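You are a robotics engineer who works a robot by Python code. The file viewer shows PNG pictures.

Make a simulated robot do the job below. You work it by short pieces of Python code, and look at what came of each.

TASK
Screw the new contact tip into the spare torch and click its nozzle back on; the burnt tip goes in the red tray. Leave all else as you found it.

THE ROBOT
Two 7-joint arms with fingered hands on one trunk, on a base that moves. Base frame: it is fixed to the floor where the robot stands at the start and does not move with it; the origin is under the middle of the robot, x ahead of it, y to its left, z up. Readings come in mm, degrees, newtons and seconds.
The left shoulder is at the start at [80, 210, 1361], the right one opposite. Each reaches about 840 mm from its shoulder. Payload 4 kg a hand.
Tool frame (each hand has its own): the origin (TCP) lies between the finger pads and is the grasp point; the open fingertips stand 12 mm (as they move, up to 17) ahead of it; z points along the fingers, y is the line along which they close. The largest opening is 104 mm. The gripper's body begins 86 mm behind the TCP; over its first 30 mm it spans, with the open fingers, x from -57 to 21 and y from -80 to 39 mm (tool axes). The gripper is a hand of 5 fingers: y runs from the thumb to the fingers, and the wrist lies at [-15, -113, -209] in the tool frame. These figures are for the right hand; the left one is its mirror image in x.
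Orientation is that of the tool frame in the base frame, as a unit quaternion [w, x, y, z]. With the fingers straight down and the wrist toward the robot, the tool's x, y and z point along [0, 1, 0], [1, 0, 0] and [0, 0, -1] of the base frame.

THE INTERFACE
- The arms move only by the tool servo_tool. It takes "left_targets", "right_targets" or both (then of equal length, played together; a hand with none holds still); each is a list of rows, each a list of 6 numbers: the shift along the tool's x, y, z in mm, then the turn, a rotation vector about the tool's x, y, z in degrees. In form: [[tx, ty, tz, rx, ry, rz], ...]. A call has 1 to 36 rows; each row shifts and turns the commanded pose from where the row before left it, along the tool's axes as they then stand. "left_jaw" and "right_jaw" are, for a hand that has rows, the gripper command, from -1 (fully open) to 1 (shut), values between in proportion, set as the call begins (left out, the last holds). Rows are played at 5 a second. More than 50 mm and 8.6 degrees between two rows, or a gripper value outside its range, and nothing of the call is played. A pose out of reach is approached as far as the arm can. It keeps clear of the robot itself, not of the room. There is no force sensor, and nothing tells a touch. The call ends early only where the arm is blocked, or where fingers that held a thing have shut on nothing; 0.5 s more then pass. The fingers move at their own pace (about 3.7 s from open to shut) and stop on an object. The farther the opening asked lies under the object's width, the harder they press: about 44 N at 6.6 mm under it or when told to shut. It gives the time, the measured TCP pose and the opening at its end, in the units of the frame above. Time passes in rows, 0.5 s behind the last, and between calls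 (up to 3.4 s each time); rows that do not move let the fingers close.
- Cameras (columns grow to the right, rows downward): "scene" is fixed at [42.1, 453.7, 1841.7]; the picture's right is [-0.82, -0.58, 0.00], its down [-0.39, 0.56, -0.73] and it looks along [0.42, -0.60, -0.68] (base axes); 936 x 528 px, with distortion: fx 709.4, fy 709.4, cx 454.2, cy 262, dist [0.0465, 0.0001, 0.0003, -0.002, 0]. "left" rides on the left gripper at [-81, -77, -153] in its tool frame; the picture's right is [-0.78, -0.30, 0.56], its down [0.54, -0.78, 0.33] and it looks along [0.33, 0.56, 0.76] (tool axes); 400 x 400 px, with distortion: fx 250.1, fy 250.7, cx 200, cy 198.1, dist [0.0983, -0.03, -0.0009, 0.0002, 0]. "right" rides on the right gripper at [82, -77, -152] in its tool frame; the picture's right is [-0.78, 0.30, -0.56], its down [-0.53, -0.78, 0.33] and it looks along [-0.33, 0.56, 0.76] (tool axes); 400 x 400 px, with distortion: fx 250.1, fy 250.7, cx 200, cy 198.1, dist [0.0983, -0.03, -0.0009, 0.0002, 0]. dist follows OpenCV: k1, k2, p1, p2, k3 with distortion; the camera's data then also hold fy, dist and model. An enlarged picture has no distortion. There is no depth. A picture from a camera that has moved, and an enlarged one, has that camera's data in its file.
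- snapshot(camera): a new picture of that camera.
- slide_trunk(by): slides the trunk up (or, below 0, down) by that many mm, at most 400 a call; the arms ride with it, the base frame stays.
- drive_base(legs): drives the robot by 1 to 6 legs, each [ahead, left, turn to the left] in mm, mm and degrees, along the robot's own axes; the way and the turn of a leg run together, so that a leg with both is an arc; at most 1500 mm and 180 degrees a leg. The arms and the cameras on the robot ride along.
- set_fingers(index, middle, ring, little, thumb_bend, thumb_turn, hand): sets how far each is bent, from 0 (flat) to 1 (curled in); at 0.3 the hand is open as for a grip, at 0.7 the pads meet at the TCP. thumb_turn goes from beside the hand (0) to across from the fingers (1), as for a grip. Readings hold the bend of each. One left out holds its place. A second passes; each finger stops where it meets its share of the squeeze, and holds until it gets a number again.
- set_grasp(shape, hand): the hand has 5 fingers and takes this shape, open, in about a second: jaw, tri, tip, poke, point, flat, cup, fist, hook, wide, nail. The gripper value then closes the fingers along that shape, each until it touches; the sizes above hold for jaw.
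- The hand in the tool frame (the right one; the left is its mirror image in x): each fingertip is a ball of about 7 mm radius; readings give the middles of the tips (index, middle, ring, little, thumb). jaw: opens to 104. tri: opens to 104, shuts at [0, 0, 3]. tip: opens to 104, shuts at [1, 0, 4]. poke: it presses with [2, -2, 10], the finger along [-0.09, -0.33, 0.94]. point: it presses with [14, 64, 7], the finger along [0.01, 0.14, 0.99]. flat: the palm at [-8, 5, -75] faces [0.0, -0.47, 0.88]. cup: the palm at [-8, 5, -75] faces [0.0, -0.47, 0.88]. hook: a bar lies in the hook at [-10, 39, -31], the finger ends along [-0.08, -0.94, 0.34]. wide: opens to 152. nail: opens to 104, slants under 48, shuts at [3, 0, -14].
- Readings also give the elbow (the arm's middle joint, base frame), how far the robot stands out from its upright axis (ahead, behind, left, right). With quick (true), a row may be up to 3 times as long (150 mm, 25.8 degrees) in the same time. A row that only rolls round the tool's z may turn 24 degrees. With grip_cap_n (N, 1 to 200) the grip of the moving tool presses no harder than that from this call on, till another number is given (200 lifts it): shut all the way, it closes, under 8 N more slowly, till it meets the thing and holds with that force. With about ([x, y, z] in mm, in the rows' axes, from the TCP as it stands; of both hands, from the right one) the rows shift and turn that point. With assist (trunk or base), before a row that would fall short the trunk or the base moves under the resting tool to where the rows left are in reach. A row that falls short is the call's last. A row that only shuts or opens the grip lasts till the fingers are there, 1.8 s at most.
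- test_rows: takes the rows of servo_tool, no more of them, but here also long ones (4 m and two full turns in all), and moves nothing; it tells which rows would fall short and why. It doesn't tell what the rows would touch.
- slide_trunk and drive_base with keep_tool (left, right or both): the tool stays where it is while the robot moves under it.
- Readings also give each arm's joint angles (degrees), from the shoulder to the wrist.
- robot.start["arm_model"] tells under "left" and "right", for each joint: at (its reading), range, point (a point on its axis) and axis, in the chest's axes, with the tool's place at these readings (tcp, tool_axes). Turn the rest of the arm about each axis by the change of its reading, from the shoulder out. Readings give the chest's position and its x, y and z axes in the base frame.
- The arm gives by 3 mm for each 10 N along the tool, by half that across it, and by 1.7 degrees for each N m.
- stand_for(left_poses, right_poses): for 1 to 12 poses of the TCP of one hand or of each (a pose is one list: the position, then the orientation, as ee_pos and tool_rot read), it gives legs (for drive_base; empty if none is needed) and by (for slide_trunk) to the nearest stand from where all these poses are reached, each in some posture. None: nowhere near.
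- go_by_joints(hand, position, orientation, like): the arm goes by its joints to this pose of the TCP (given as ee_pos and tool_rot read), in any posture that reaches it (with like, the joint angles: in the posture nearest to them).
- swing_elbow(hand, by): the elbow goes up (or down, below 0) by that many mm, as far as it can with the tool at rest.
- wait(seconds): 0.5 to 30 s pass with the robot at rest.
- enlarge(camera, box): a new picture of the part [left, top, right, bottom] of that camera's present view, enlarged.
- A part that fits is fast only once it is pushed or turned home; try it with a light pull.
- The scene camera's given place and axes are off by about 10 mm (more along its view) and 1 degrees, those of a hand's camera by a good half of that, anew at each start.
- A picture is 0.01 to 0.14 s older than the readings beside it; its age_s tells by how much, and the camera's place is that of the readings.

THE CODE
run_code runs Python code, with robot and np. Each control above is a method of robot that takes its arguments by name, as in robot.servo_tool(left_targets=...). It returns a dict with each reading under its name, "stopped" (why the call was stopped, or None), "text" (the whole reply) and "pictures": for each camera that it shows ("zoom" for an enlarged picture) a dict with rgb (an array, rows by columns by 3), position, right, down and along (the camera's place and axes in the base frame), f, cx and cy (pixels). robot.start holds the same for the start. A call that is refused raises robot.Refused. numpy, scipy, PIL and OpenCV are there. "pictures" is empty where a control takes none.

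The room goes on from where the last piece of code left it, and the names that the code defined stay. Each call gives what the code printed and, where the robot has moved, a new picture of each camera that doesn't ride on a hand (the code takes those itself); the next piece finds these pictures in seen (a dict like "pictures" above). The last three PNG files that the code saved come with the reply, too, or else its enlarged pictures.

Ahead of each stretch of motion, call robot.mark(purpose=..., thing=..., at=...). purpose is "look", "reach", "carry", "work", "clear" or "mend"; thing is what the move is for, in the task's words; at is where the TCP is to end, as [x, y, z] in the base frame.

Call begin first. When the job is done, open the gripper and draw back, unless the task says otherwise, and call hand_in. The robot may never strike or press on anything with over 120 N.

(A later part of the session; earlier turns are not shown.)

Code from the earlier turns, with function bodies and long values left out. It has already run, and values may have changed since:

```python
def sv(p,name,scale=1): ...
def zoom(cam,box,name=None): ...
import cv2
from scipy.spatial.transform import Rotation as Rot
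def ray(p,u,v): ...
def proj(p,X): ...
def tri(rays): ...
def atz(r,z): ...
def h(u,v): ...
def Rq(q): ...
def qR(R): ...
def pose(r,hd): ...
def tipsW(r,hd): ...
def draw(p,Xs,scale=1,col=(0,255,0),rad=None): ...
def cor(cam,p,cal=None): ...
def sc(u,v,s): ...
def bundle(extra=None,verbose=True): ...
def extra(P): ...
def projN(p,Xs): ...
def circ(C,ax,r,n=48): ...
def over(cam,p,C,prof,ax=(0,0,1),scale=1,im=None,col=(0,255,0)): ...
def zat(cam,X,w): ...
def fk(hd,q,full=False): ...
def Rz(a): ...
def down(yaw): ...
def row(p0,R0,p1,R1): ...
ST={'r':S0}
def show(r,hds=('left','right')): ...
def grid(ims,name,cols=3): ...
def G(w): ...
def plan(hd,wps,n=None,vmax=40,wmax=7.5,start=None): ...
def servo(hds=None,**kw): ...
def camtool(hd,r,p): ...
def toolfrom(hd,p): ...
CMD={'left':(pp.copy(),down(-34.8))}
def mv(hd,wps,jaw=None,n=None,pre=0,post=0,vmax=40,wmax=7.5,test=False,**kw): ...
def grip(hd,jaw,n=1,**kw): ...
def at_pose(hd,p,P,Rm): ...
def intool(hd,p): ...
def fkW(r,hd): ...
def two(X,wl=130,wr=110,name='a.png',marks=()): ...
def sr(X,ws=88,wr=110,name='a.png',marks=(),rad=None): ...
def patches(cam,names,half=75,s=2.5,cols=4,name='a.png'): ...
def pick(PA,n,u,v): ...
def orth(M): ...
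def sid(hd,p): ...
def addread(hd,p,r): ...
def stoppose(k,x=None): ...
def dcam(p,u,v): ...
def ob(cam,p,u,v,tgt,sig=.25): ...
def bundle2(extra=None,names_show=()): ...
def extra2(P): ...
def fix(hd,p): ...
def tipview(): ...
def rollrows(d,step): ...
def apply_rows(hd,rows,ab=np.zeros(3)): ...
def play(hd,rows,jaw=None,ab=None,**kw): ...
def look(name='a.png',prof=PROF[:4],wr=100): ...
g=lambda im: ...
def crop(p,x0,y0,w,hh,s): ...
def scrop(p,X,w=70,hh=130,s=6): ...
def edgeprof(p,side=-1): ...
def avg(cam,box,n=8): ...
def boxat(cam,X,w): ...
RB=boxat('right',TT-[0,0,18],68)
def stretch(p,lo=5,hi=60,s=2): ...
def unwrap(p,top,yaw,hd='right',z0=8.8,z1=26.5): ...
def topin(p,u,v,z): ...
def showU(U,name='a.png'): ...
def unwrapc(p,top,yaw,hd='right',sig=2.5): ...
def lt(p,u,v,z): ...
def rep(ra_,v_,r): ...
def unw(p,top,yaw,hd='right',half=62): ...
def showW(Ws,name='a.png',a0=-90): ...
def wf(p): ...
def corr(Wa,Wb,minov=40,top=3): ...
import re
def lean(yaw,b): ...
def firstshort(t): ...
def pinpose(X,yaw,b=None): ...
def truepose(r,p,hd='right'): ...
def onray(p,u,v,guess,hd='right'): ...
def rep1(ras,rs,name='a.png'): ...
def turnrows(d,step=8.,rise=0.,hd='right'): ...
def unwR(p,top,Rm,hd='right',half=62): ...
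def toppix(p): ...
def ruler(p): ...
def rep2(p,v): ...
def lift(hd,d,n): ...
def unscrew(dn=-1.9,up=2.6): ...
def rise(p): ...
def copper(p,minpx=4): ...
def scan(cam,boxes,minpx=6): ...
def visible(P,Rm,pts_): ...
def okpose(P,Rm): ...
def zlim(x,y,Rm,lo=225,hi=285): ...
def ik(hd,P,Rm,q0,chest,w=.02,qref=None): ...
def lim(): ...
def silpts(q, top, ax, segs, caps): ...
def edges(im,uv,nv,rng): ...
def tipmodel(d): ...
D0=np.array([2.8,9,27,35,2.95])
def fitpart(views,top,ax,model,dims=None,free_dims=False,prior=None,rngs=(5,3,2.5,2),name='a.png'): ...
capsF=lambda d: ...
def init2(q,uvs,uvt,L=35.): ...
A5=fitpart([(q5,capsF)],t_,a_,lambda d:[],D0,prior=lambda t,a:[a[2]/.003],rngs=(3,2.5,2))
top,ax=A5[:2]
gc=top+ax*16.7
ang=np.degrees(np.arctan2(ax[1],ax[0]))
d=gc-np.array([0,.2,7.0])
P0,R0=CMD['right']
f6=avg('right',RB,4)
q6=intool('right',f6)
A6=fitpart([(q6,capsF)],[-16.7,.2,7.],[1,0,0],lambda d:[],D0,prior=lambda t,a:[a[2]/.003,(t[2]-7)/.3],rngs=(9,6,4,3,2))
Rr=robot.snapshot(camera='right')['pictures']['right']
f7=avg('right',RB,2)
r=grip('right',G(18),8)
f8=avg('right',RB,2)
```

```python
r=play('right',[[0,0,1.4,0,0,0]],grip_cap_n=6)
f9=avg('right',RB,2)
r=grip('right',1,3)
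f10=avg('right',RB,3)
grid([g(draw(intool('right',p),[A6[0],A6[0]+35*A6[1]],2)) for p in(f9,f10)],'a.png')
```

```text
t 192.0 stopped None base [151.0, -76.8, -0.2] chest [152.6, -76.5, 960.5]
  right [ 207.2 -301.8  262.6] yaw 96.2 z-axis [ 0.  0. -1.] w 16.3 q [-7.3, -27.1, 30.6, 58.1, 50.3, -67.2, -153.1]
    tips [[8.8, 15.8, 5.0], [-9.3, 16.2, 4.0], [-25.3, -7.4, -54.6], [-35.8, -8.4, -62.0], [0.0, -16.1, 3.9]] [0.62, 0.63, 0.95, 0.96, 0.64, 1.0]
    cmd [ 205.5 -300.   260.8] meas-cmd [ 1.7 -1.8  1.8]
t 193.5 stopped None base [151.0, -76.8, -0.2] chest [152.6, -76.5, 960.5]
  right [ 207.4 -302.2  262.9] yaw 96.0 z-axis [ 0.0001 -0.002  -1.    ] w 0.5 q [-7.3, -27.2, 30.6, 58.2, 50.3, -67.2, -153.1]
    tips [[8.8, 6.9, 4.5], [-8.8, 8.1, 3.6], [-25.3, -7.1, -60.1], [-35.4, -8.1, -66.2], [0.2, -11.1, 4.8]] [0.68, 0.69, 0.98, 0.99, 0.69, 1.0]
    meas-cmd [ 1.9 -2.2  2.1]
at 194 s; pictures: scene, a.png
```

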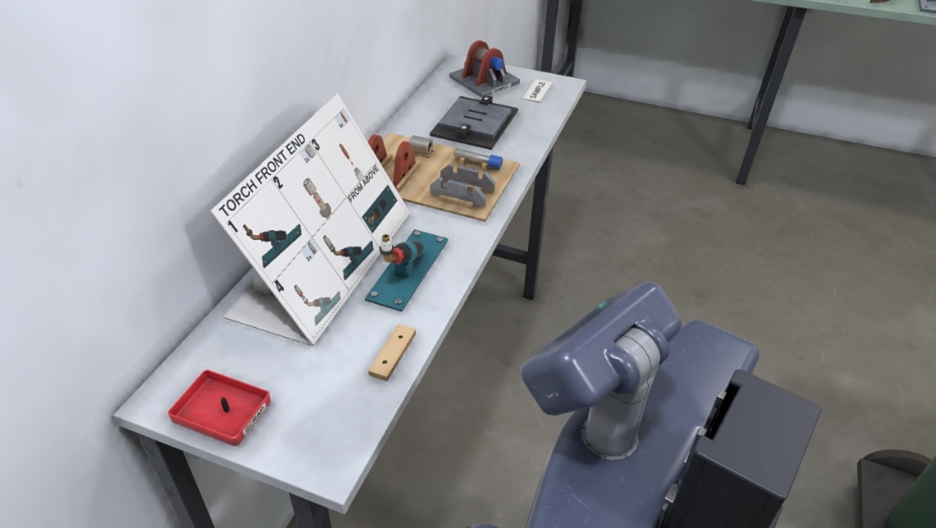

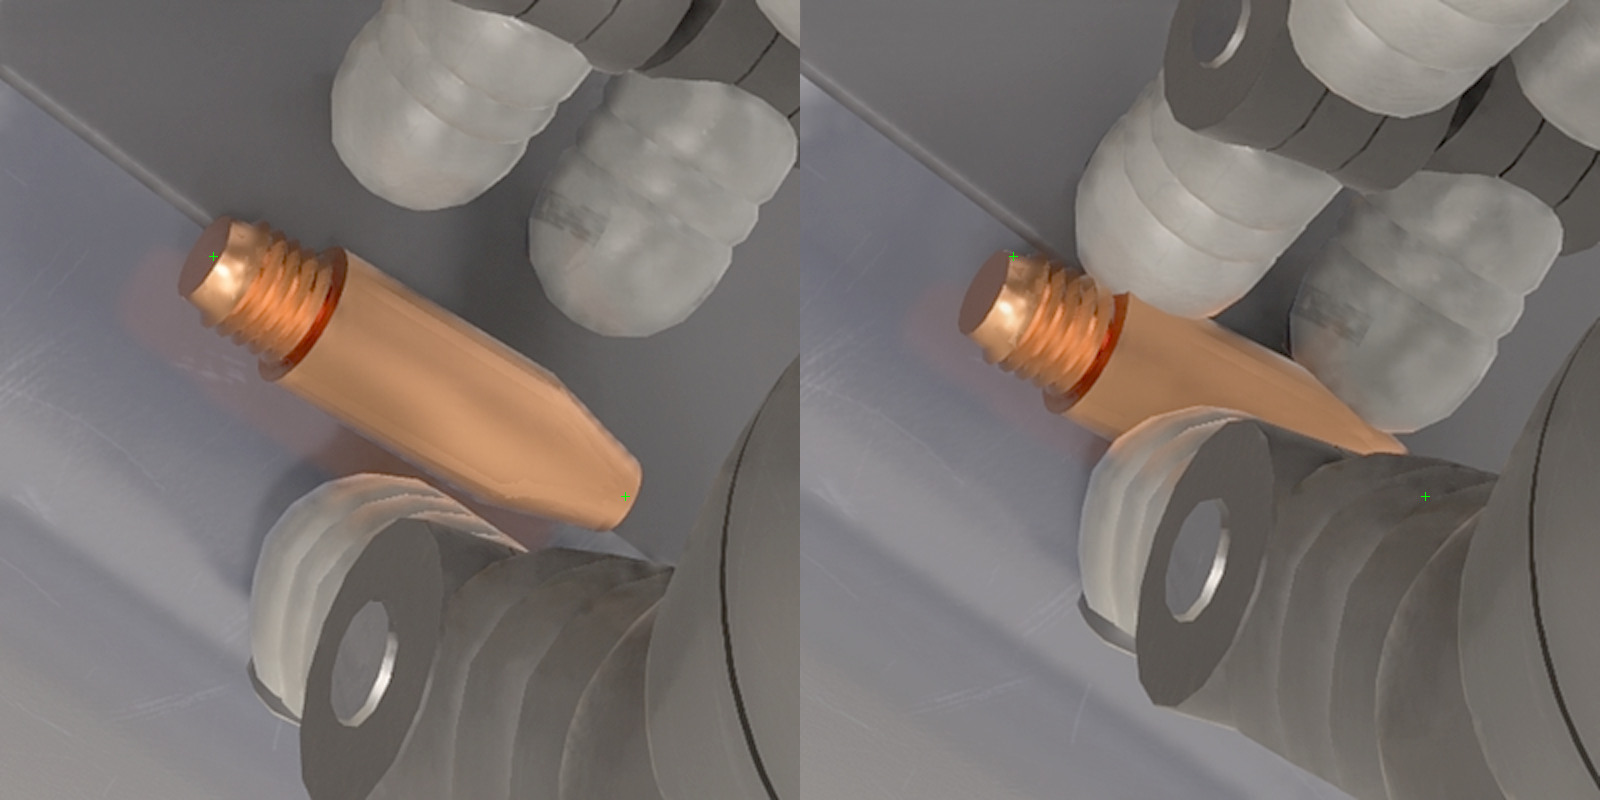

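```python
r=play('right',[[0,0,-2,0,0,0]]*3)
f11=avg('right',RB,3)
r=robot.wait(seconds=1.5);ST['r']=r;show(r,['right'])
f12=avg('right',RB,3)
grid([g(draw(intool('right',p),[A6[0],A6[0]+35*A6[1]],2)) for p in(f11,f12)],'a.png')
```

```text
t 194.6 stopped None base [151.0, -76.8, -0.2] chest [152.6, -76.5, 960.5]
  right [ 206.4 -301.   267. ] yaw 96.1 z-axis [-0.0021  0.0019 -1.    ] w 0.4 q [-7.0, -28.0, 30.2, 59.8, 50.4, -67.8, -152.5]
    tips [[8.8, 6.9, 4.5], [-8.8, 8.1, 3.6], [-24.5, -6.5, -63.2], [-36.7, -5.2, -68.7], [0.2, -11.1, 4.8]] [0.68, 0.69, 1.0, 1.0, 0.69, 1.0]
    cmd [ 205.5 -300.   266.8] meas-cmd [ 0.9 -1.   0.2]
t 196.1 stopped None base [151.0, -76.8, -0.2] chest [152.6, -76.5, 960.5]
  right [ 206.4 -301.   266.9] yaw 96.1 z-axis [-0.0021  0.0019 -1.    ] w 1.0 q [-7.0, -28.0, 30.2, 59.7, 50.4, -67.8, -152.5]
    tips [[8.8, 6.9, 4.5], [-8.4, 8.0, 2.6], [-24.5, -6.5, -63.2], [-36.7, -5.2, -68.7], [1.3, -10.8, 3.6]] [0.68, 0.7, 1.0, 1.0, 0.69, 1.0]
at 196 s; pictures: scene, a.png
```

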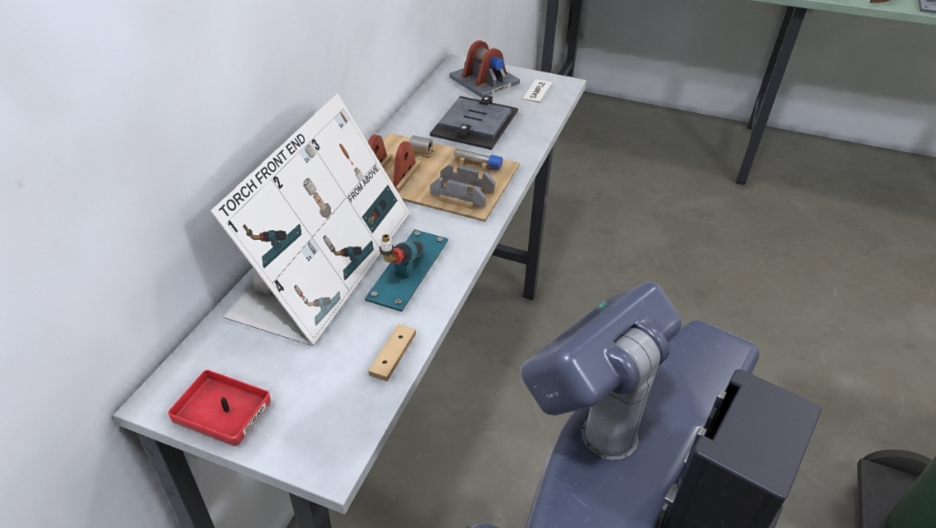

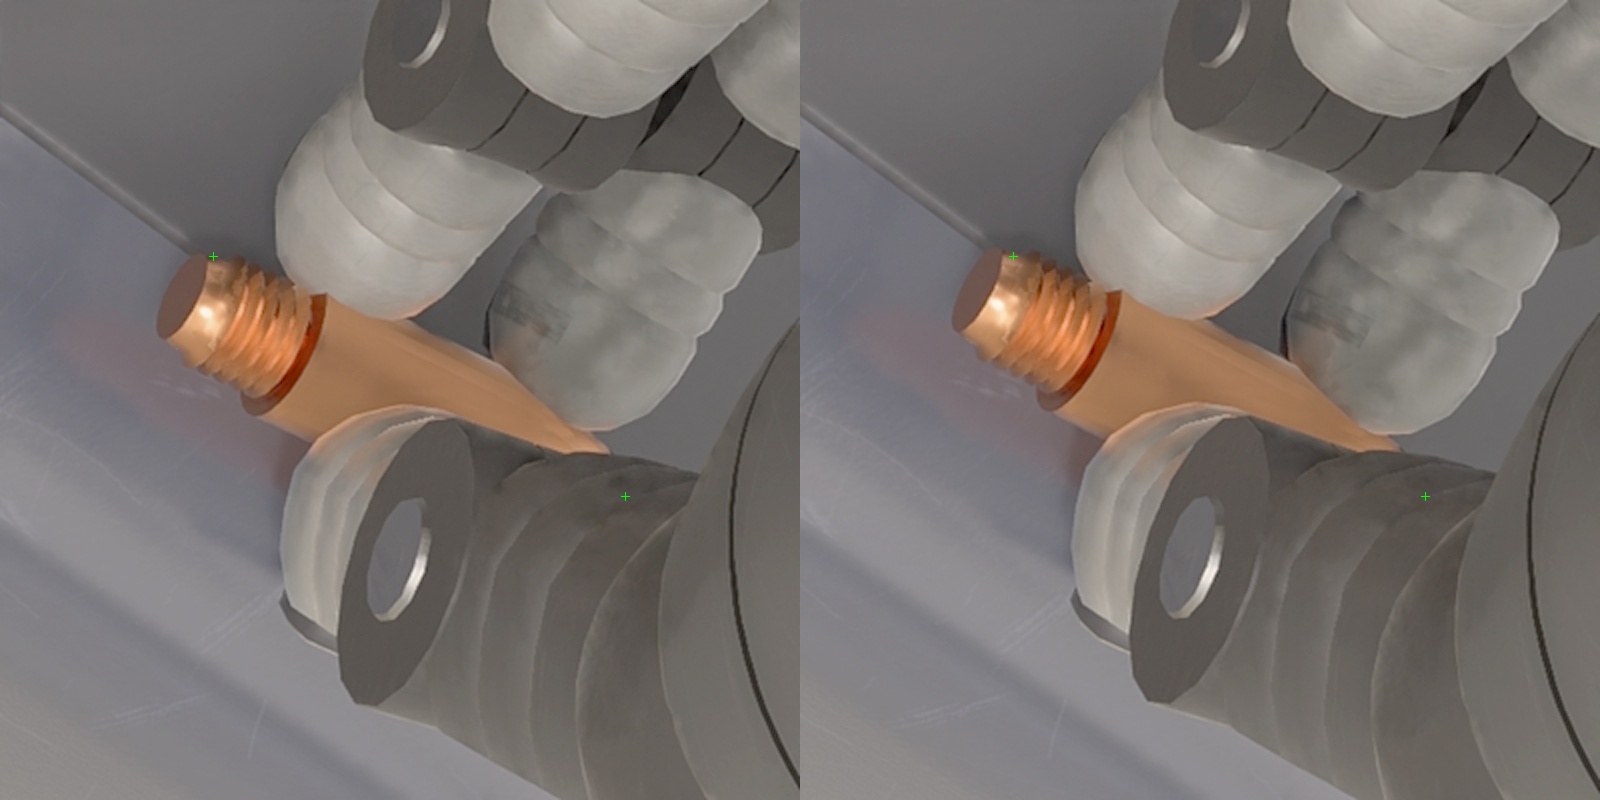

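```python
r=mv('right',[(CMD['right'][0]+[20,50,4],CMD['right'][1])],n=7)
f13=avg('right',RB,3)
r=robot.wait(seconds=3);ST['r']=r;show(r,['right'])
f14=avg('right',RB,3)
def stubshift(a,b):
    def cm(p): im=p['f32'];return ((im[...,0]-im[...,2])/(im.sum(2)+10)).astype(np.float32)
    t=cm(a)[120:200,70:130];R_=cv2.matchTemplate(cm(b),t,cv2.TM_CCOEFF_NORMED);_,mx,_,(x,y)=cv2.minMaxLoc(R_)
    sx=(R_[y,x-1]-R_[y,x+1])/(2*(R_[y,x-1]-2*R_[y,x]+R_[y,x+1]));sy=(R_[y-1,x]-R_[y+1,x])/(2*(R_[y-1,x]-2*R_[y,x]+R_[y+1,x]))
    return np.round([(x+sx-70)/7.4,(y+sy-120)/7.4,mx],2)
print([stubshift(f10,p) for p in(f11,f12,f13,f14)])
grid([g(draw(intool('right',p),[A6[0],A6[0]+35*A6[1]],2)) for p in(f13,f14)],'a.png')
```

```text
t 198.0 stopped None base [151.0, -76.8, -0.2] chest [152.6, -76.4, 960.5]
  right [ 224.2 -252.3  272.2] yaw 96.0 z-axis [ 0.  0. -1.] w 0.9 q [-2.6, -28.9, 17.2, 64.3, 49.7, -63.0, -143.9]
    tips [[9.1, 6.7, 5.9], [-9.2, 8.6, 3.6], [-24.5, -6.5, -63.2], [-36.7, -5.2, -68.7], [1.3, -10.8, 3.6]] [0.68, 0.69, 1.0, 1.0, 0.69, 1.0]
    cmd [ 225.5 -250.   270.8] meas-cmd [-1.3 -2.3  1.4]
t 201.0 stopped None base [151.0, -76.8, -0.2] chest [152.6, -76.4, 960.5]
  right [ 224.4 -252.2  272.1] yaw 96.1 z-axis [-0.0021  0.0019 -1.    ] w 0.1 q [-2.6, -28.9, 17.2, 64.3, 49.7, -63.0, -143.9]
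    tips [[7.4, 4.0, 2.6], [-9.1, 5.2, 1.1], [-24.5, -6.5, -63.2], [-36.7, -5.2, -68.7], [1.3, -6.2, 3.2]] [0.71, 0.71, 1.0, 1.0, 0.7, 1.0]
[array([-0.1 ,  0.28,  0.98]), array([-0.51, -0.14,  0.98]), array([-0.17, -0.38,  0.97]), array([-6.38,  2.49,  0.94])]
at 201 s; pictures: scene, a.png
```

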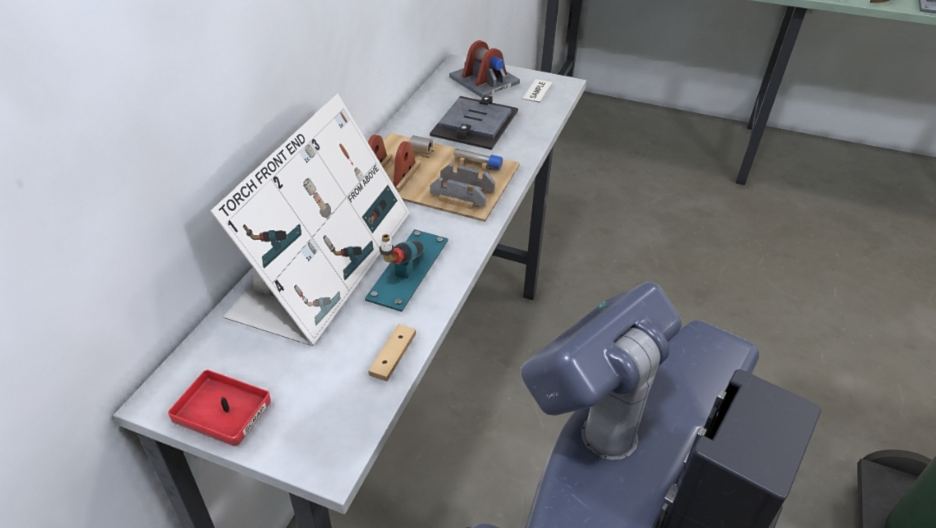

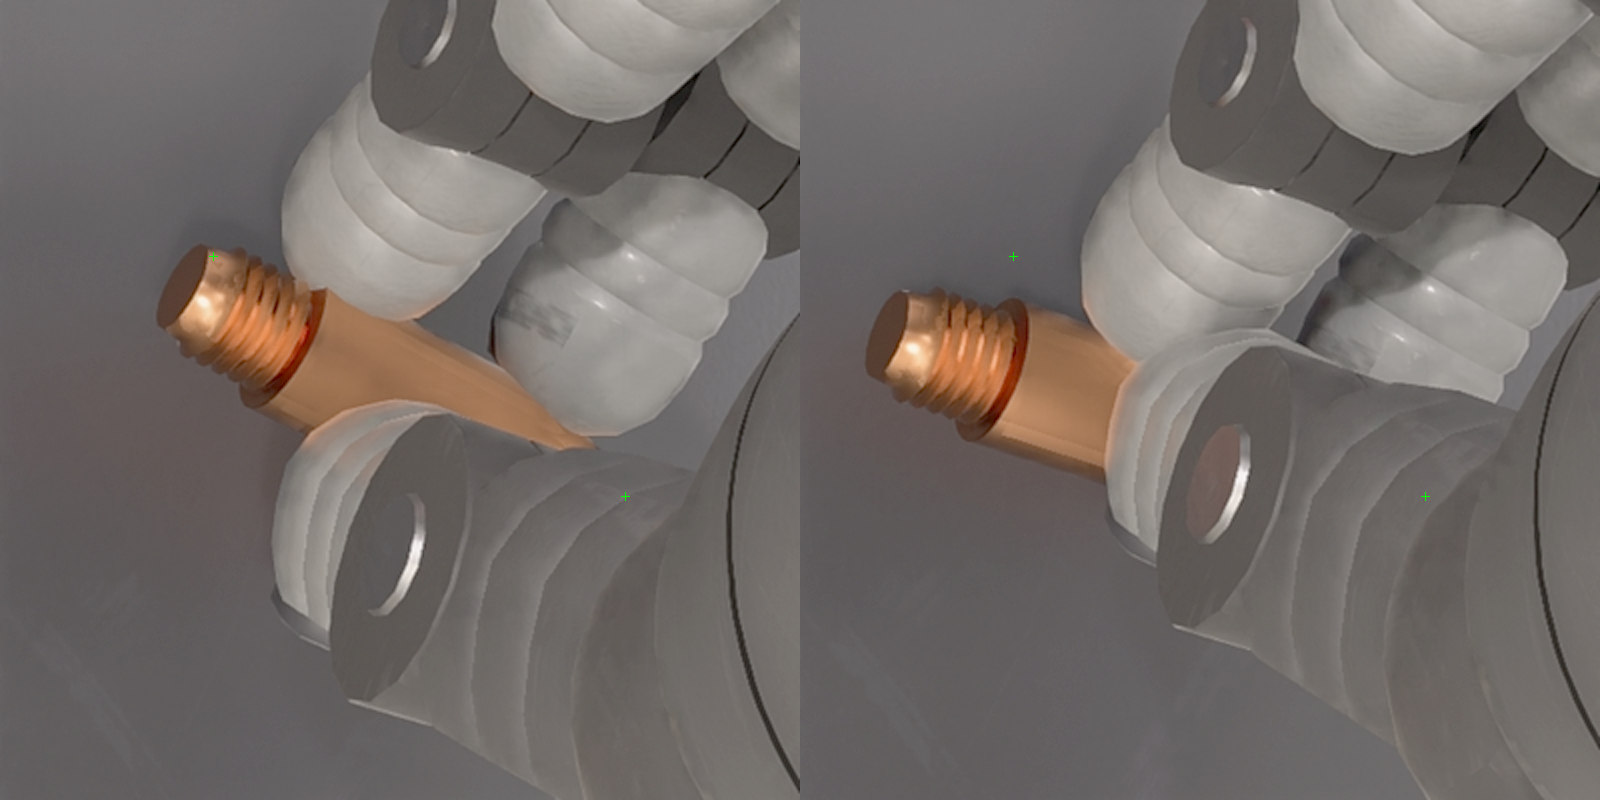

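```python
print(robot.test_rows(right_targets=[[0,0,1,0,0,0]]*36)['text'])
for dz in(5,8,10,12,15,20): print(dz,robot.test_rows(right_targets=[[0,0,dz,0,0,0]])['text'][:130])
```

```text
every row is in reach
right fingertips at the last pose, as now bent (base frame): [[218.0, -247.0, 232.0], [234.0, -245.0, 233.0], [251.0, -254.0, 298.0], [263.0, -252.0, 304.0], [226.0, -257.0, 232.0]]
5 every row is in reach
right fingertips at the last pose, as now bent (base frame): [[218.0, -247.0, 263.0], [234.0, -245.0, 264.0]
8 right hand would fall short: row 1 (row 1: the arm would meet the robot's body; short by 3.0 mm and 0.0 degrees; no clear posture 
10 right hand would fall short: row 1 (row 1: the arm would meet the robot's body; short by 5.0 mm and 0.0 degrees; no clear posture 
12 right hand would fall short: row 1 (row 1: the arm would meet the robot's body; short by 7.0 mm and 0.0 degrees; no clear posture 
15 right hand would fall short: row 1 (row 1: the arm would meet the robot's body; short by 9.0 mm and 0.0 degrees; no clear posture 
20 right hand would fall short: row 1 (row 1: the arm would meet the robot's body; short by 15.0 mm and 0.0 degrees; no clear posture
at 201 s; pictures: scene
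```

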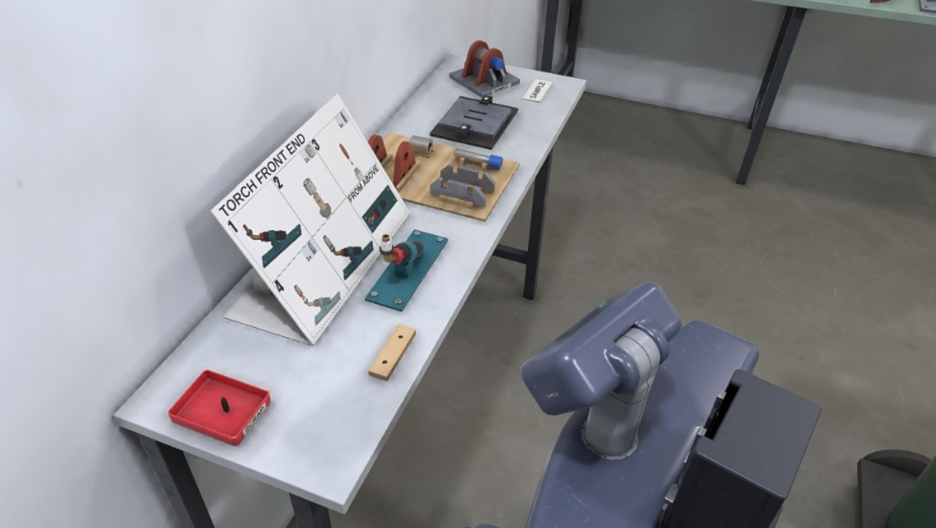

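```python
r=play('right',[[1,0,-6,0,0,0]]*2,jaw=G(40),grip_cap_n=20)
r=robot.set_grasp(shape='nail',hand='right');ST['r']=r;show(r,['right'])
def lim():
    t=robot.test_rows(right_targets=[[0,0,60,0,0,0]])['text'];m=re.findall(r'short by ([\d.]+) mm',t);print('   can go down',60-float(m[0]) if m else '>60')
lim()
ims=[]
for w,n in((48,4),(20,1)):
    r=grip('right',G(w),n);lim();p=avg('right',[130,185,260,315],2);ims.append(g(draw(intool('right',p),np.array(r['right_fingertips'])[[0,4]],2,rad=7)))
f15=p;grid(ims,'a.png')
```

```text
t 201.9 stopped None base [151.0, -76.8, -0.2] chest [152.6, -76.5, 960.5]
  right [ 224.4 -250.2  283. ] yaw 96.0 z-axis [ 0.  0. -1.] w 34.5 q [-2.4, -30.8, 16.9, 68.0, 49.5, -64.2, -142.4]
    tips [[9.3, 25.8, 5.3], [-9.0, 26.4, 3.8], [-25.4, -7.6, -55.7], [-37.1, -7.5, -62.9], [-0.2, -26.8, 3.2]] [0.54, 0.54, 0.96, 0.97, 0.56, 1.0]
    cmd [ 223.5 -250.2  282.8] meas-cmd [0.9 0.  0.2]
t 202.8 stopped None base [151.0, -76.8, -0.2] chest [152.6, -76.4, 960.5]
  right [ 224.3 -250.2  283. ] yaw 96.1 z-axis [-0.0021  0.0019 -1.    ] w 94.8 q [-2.4, -30.8, 16.9, 68.0, 49.5, -64.2, -142.4]
    tips [[0.2, 54.0, 4.3], [-8.6, -3.8, -46.3], [-25.4, -7.6, -55.7], [-36.8, -7.9, -60.8], [0.2, -57.2, 2.3]] [0.33, 0.92, 0.95, 0.96, 0.34, 0.98]
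   can go down 19.0
t 205.1 stopped None base [151.0, -76.8, -0.2] chest [152.6, -76.4, 960.5]
  right [ 224.3 -250.2  283. ] yaw 96.1 z-axis [-0.0021  0.0019 -1.    ] w 48.9 q [-2.4, -30.8, 16.9, 68.0, 49.5, -64.2, -142.4]
    tips [[1.2, 30.9, -14.4], [-8.7, -3.6, -46.5], [-25.2, -6.6, -55.1], [-36.4, -8.7, -62.0], [0.4, -31.4, -13.8]] [0.6, 0.93, 0.95, 0.96, 0.38, 1.0]
    meas-cmd [0.8 0.  0.2]
   can go down 35.0
t 206.8 stopped None base [151.0, -76.8, -0.2] chest [152.6, -76.4, 960.5]
  right [ 224.3 -250.2  283. ] yaw 96.1 z-axis [-0.0021  0.0019 -1.    ] w 19.0 q [-2.4, -30.8, 16.9, 68.0, 49.5, -64.2, -142.4]
    tips [[3.1, 16.2, -14.0], [-8.7, -3.6, -46.5], [-25.6, -6.7, -56.3], [-36.1, -8.6, -62.0], [1.8, -17.0, -15.9]] [0.72, 0.93, 0.95, 0.96, 0.5, 1.0]
    meas-cmd [0.8 0.  0.2]
   can go down 36.0
at 207 s; pictures: scene, a.png
```

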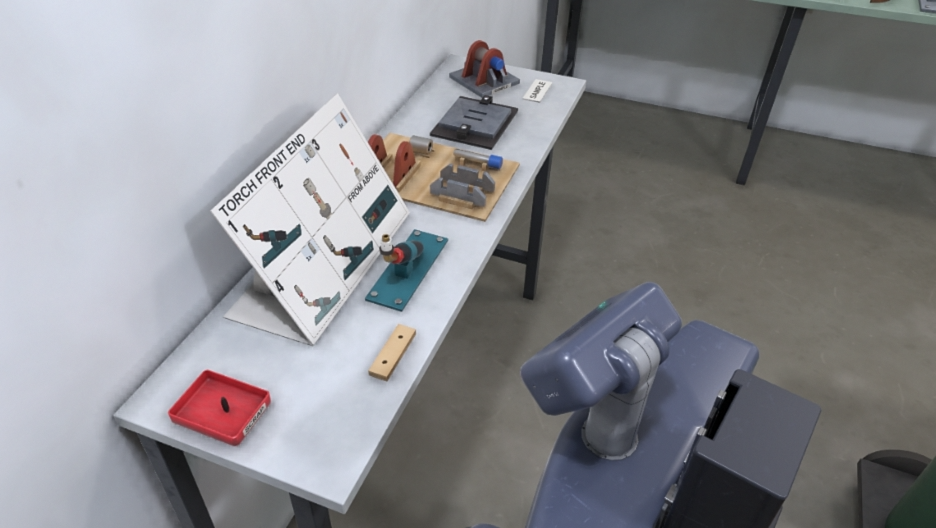

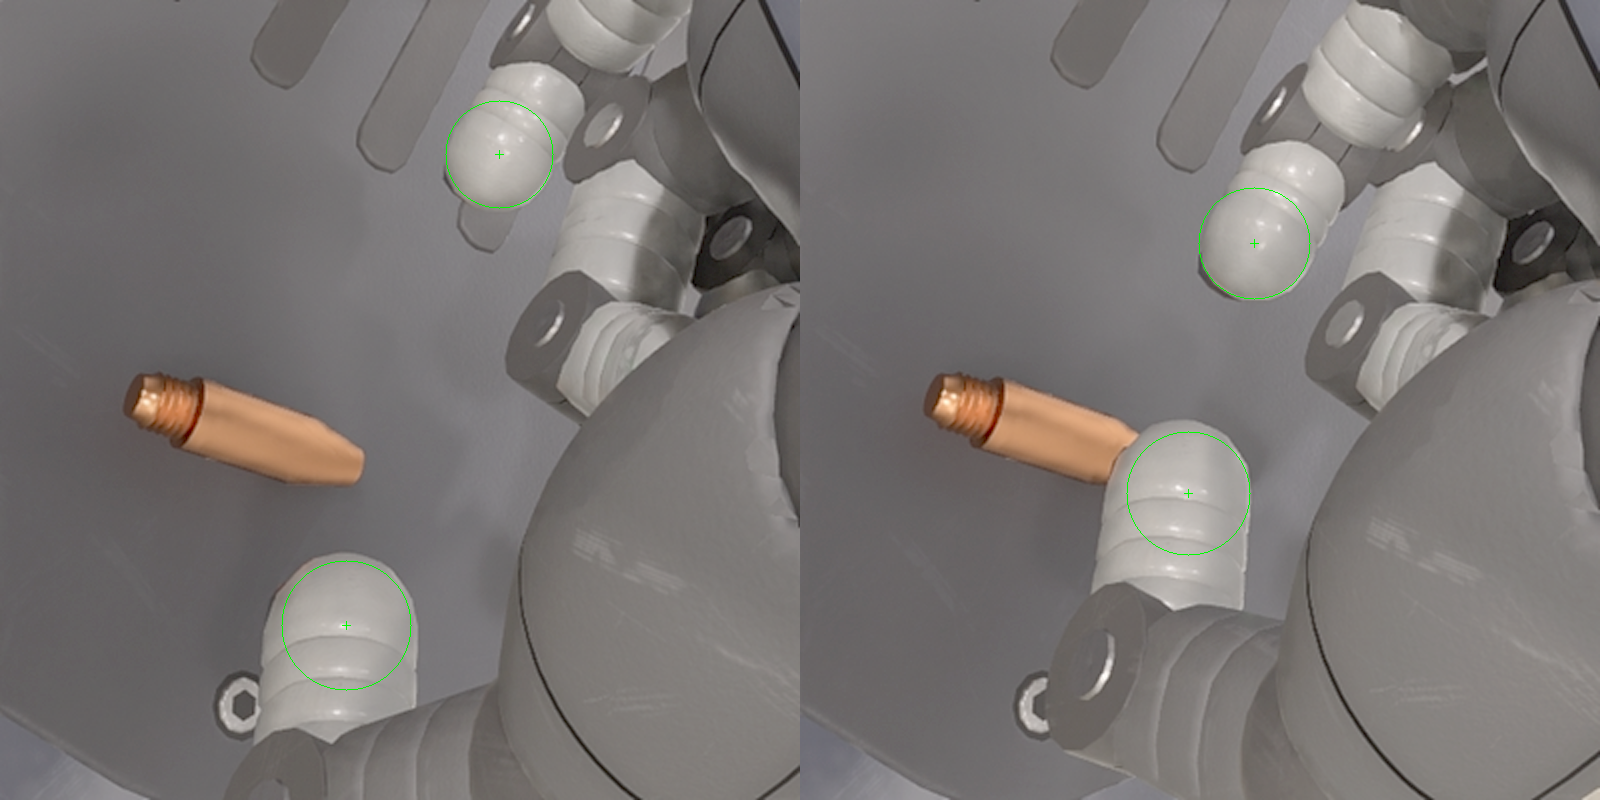

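```python
q=intool('right',f15);t_,a_=init2(q,h(134,396),h(356,466));print(t_,a_)
A7=fitpart([(q,lambda d:[(d[2],5,1,60),(d[3],d[4],-1,170)])],t_,a_,lambda d:[(10,5,26,5,14)],D0,prior=lambda t,a:[a[2]/.003,(t[2]-28.8)/.1],rngs=(3,2),name='b.png')
r=robot.set_fingers(index=.88,thumb_turn=.6,hand='right');ST['r']=r;show(r,['right']);lim()
print(robot.test_rows(right_targets=[[0,0,0,0,0,0]])['text'])
Rr=robot.snapshot(camera='right')['pictures']['right'];grid([g(draw(Rr,[],2))],'a.png')
```

```text
[-14.62979281   0.89147278  25.80498781] [ 0.98036014 -0.1972156   0.        ]
top [-15.62   1.23  28.85] ax [ 0.985 -0.17   0.002] dims [ 2.8   9.   27.   35.    2.95] sd [0.06 0.07 0.1  0.13 0.18]
t 208.0 stopped None base [151.0, -76.8, -0.2] chest [152.6, -76.4, 960.5]
  right [ 224.3 -250.2  283. ] yaw 96.1 z-axis [-0.0021  0.0019 -1.    ] w 13.1 q [-2.4, -30.8, 16.9, 68.0, 49.5, -64.2, -142.4]
    tips [[5.8, -5.1, -23.6], [-8.7, -3.6, -46.5], [-24.7, -7.2, -56.2], [-36.1, -8.6, -62.0], [28.5, -20.0, -17.8]] [0.82, 0.93, 0.95, 0.96, 0.5, 0.82]
   can go down 37.0
every row is in reach
right fingertips at the last pose, as now bent (base frame): [[219.0, -256.0, 307.0], [233.0, -254.0, 330.0], [250.0, -255.0, 338.0], [261.0, -255.0, 345.0], [197.0, -274.0, 301.0]]
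at 208 s; pictures: scene, b.png, a.png
```

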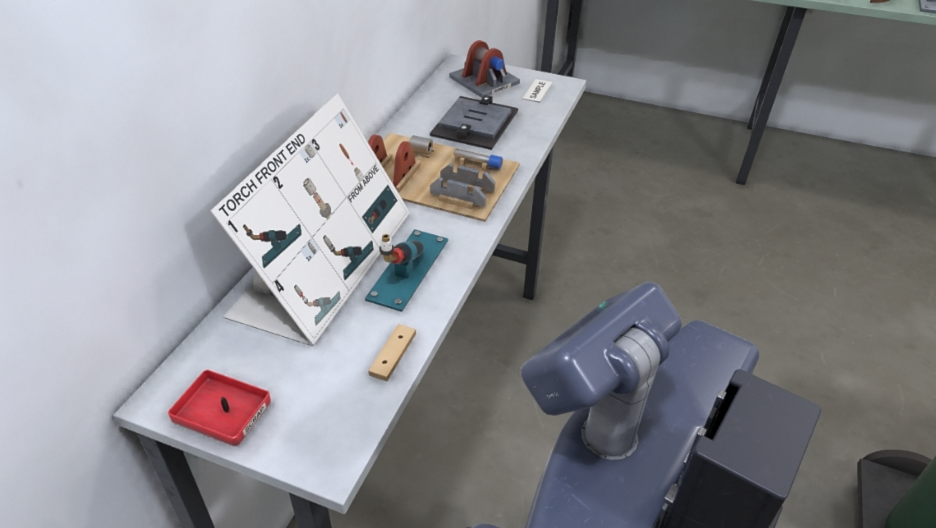

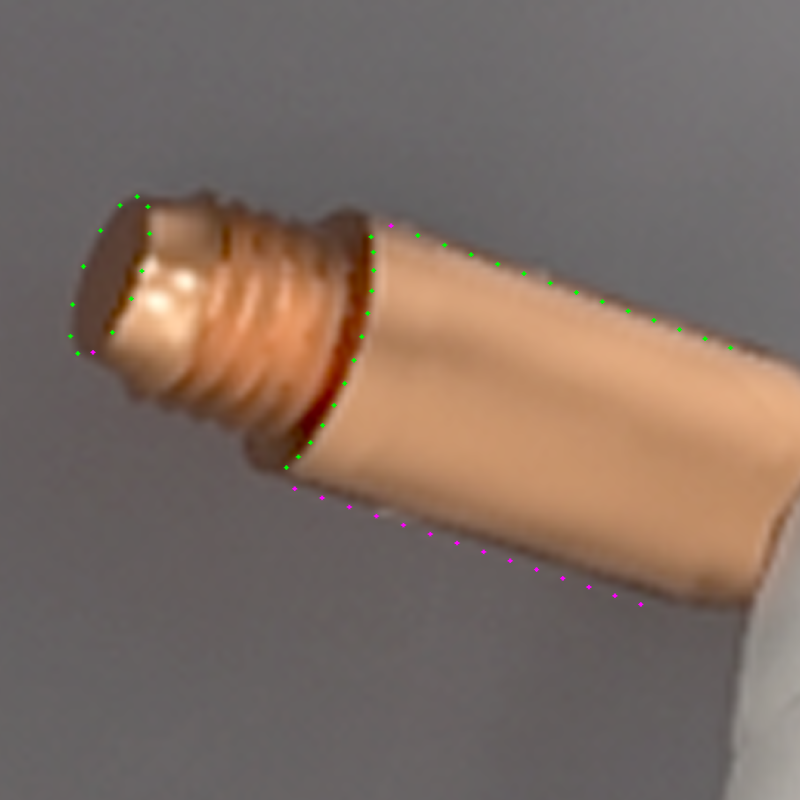

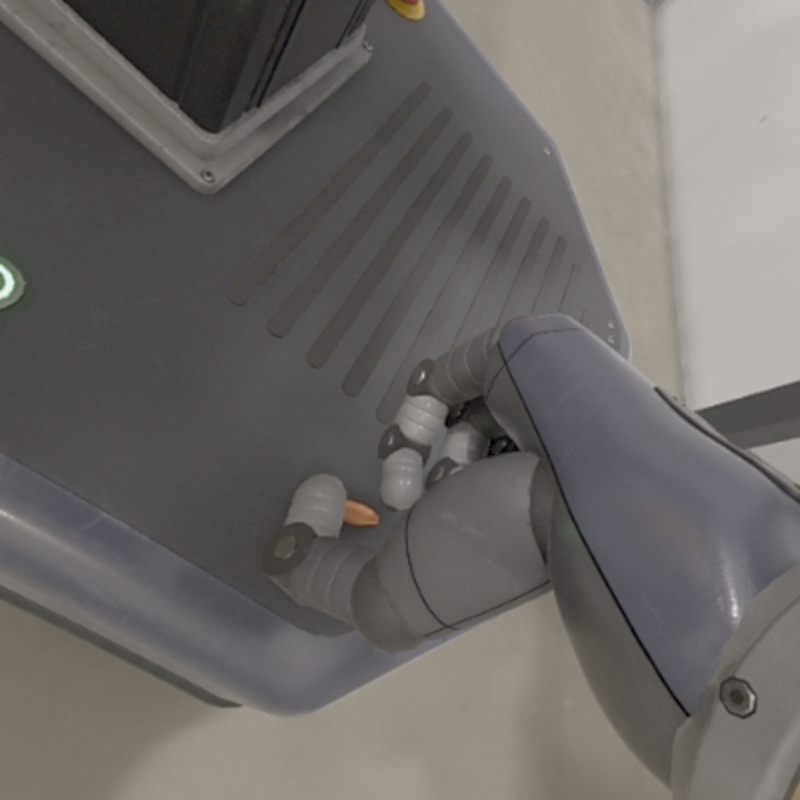

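```python
P0,R0=CMD['right']
r=mv('right',[(P0+R0@[-1.1,-.5,30],R0@Rot.from_euler('z',-11.3,degrees=True).as_matrix())],n=5);lim()
print(robot.test_rows(right_targets=[[0,0,0,0,0,0]])['text'])
for dz in(7,9,11,13): print(dz,robot.test_rows(right_targets=[[0,0,dz,0,0,0]])['text'][:110])
f16=avg('right',RB,3);q=intool('right',f16)
A8=fitpart([(q,capsF)],[-14.7,-.3,-1.2],[1,0,0],lambda d:[],D0,prior=lambda t,a:[a[2]/.003,(t[2]+1.2)/.3],rngs=(9,6,4,3,2))
```

```text
t 209.4 stopped None base [151.0, -76.8, -0.2] chest [152.7, -76.5, 960.5]
  right [ 224.2 -252.5  253.4] yaw 107.6 z-axis [-0.004  -0.0006 -1.    ] w 29.3 q [-8.1, -24.1, 17.5, 58.2, 45.1, -63.8, -147.9]
    tips [[4.5, -15.7, -33.1], [-8.7, -3.6, -46.5], [-24.7, -7.2, -56.2], [-36.1, -8.6, -62.0], [48.1, -17.0, -26.0]] [0.88, 0.93, 0.95, 0.96, 0.5, 0.56]
    cmd [ 224.7 -250.6  252.8] meas-cmd [-0.5 -1.9  0.6]
   can go down 16.0
every row is in reach
right fingertips at the last pose, as now bent (base frame): [[226.0, -268.0, 286.0], [235.0, -252.0, 300.0], [251.0, -250.0, 308.0], [262.0, -248.0, 315.0], [184.0, -282.0, 279.0]]
7 every row is in reach
right fingertips at the last pose, as now bent (base frame): [[226.0, -268.0, 279.0], [2
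9 every row is in reach
right fingertips at the last pose, as now bent (base frame): [[226.0, -268.0, 277.0], [2
11 every row is in reach
right fingertips at the last pose, as now bent (base frame): [[226.0, -268.0, 275.0], [2
13 every row is in reach
right fingertips at the last pose, as now bent (base frame): [[226.0, -268.0, 273.0], [2
top [-14.53  -1.44  -1.02] ax [1.    0.027 0.002] dims [ 2.8   9.   27.   35.    2.95] sd [0.09 0.29 0.22 0.37 0.24]
at 209 s; pictures: scene, a.png
```

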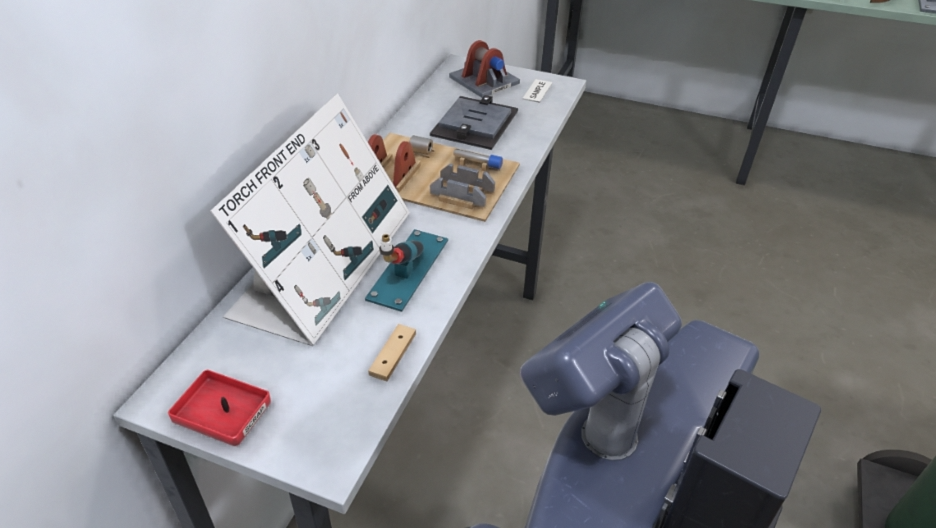

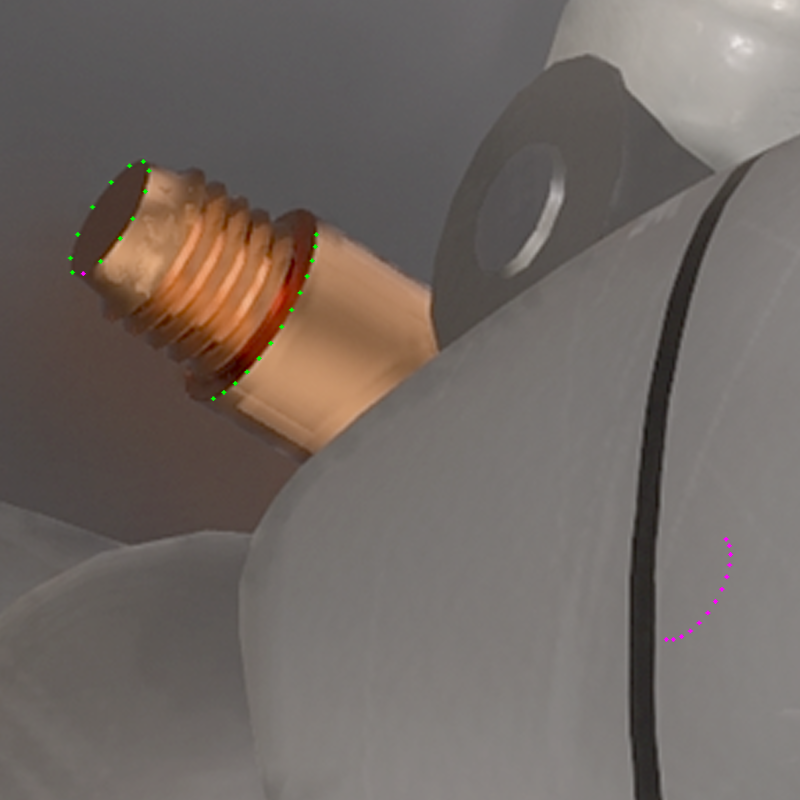

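```python
r=play('right',[[6,-.1,0,0,0,0],[10,-.2,0,0,0,0],[10,-.1,4.3,0,0,0],[4,0,4.3,0,0,0]])
r=grip('right',G(22),3)
f17=avg('right',[150,200,250,300],3);grid([g(draw(intool('right',f17),np.array(r['right_fingertips'])[[0,4]],2,rad=7))],'a.png')
print(robot.test_rows(right_targets=[[-6,0,0,0,0,0]]*5)['text']);print(toolfrom('right',f17)[0])
```

```text
t 210.6 stopped None base [151.0, -76.8, -0.2] chest [152.6, -76.5, 960.5]
  right [ 197.  -261.8  242.8] yaw 107.6 z-axis [-0.0023  0.0017 -1.    ] w 29.3 q [-8.1, -25.7, 19.6, 55.0, 46.9, -61.9, -153.4]
    tips [[4.5, -15.7, -33.1], [-8.7, -3.6, -46.5], [-24.7, -7.2, -56.2], [-36.1, -8.6, -62.0], [48.1, -17.0, -26.0]] [0.88, 0.93, 0.95, 0.96, 0.5, 0.56]
    cmd [ 196.2 -260.   244.2] meas-cmd [ 0.8 -1.8 -1.4]
t 211.8 stopped None base [151.0, -76.8, -0.2] chest [152.6, -76.5, 960.5]
  right [ 197.  -261.8  242.9] yaw 107.7 z-axis [-0.004  -0.0006 -1.    ] w 22.0 q [-8.1, -25.8, 19.5, 55.0, 46.9, -61.9, -153.3]
    tips [[3.1, 18.3, -14.6], [-8.7, -3.6, -46.5], [-24.7, -7.2, -56.2], [-36.1, -8.6, -62.0], [3.5, -18.7, -15.2]] [0.72, 0.93, 0.95, 0.96, 0.5, 1.0]
    meas-cmd [ 0.8 -1.8 -1.3]
every row is in reach
right fingertips at the last pose, as now bent (base frame): [[217.0, -235.0, 259.0], [235.0, -253.0, 292.0], [251.0, -251.0, 300.0], [262.0, -248.0, 307.0], [228.0, -271.0, 260.0]]
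[ 194.04306538 -261.86059744  243.37972643]
at 212 s; pictures: scene, a.png
```

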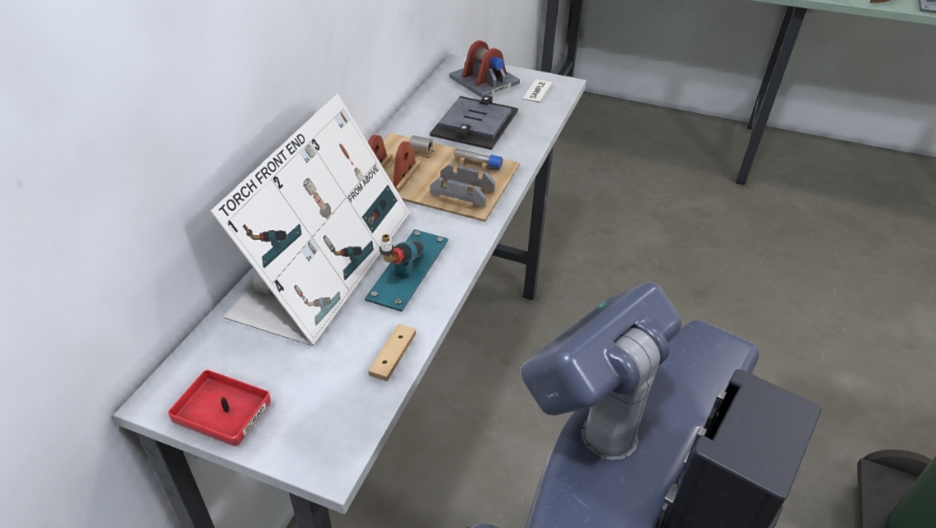

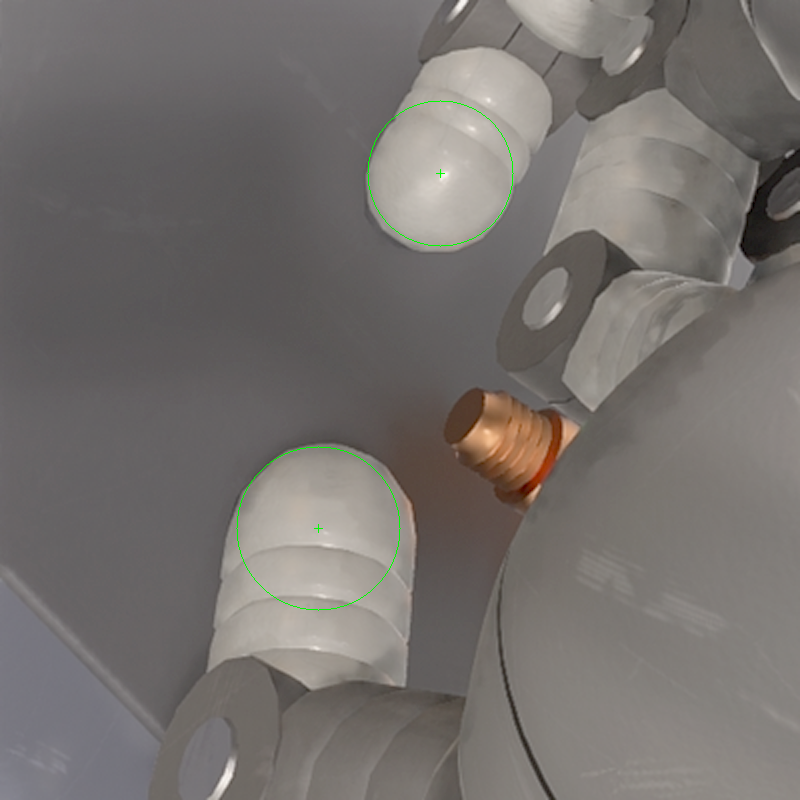

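```python
e=atz(ray(intool('right',f17),*h(465,418)),-10.3);print('stub end',e)
dx=e[0]-20.5;dy=e[1]-(-.2)
r=play('right',[[dx*k,dy*k,0,0,0,0] for k in(.12,.22,.24,.22,.14,.06)],grip_cap_n=5)
f18=avg('right',[155,210,230,285],3);q=intool('right',f18)
A9=fitpart([(q,capsF)],[-14.5,-.3,-10.3],[1,0,0],lambda d:[],D0,prior=lambda t,a:[a[2]/.003,(t[2]+10.3)/1],rngs=(9,6,4,3,2),name=None)
grid([g(draw(q,np.array(r['right_fingertips'])[[0,4]],2,rad=7))]+A9[3],'a.png');print(toolfrom('right',f18)[0])
```

```text
stub end [-10.11847855  -0.25831128 -10.3       ]
t 212.7 stopped stopped in row 3 (right hand): the arm was blocked (arm near the robot's body); the commanded pose is now the measured one base [151.0, -76.8, -0.2] chest [152.6, -76.5, 960.5]
  right [ 199.9 -259.1  245.3] yaw 107.6 z-axis [-0.0056 -0.0029 -1.    ] w 22.0 q [-8.1, -25.6, 19.1, 55.4, 46.7, -62.0, -152.5]
    tips [[3.1, 18.3, -14.6], [-8.7, -3.6, -46.5], [-24.7, -7.2, -56.2], [-36.1, -8.6, -62.0], [3.5, -18.7, -15.2]] [0.72, 0.93, 0.95, 0.96, 0.5, 1.0]
    cmd [ 225.4 -250.9  244.2] meas-cmd [-25.5  -8.2   1.1]
top [-14.88  -0.94 -10.34] ax [0.999 0.044 0.   ] dims [ 2.8   9.   27.   35.    2.95] sd [0.63 0.51 0.98 1.73 1.1 ]
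[ 199.20863839 -260.02677225  245.23045399]
at 213 s; pictures: scene, a.png
```

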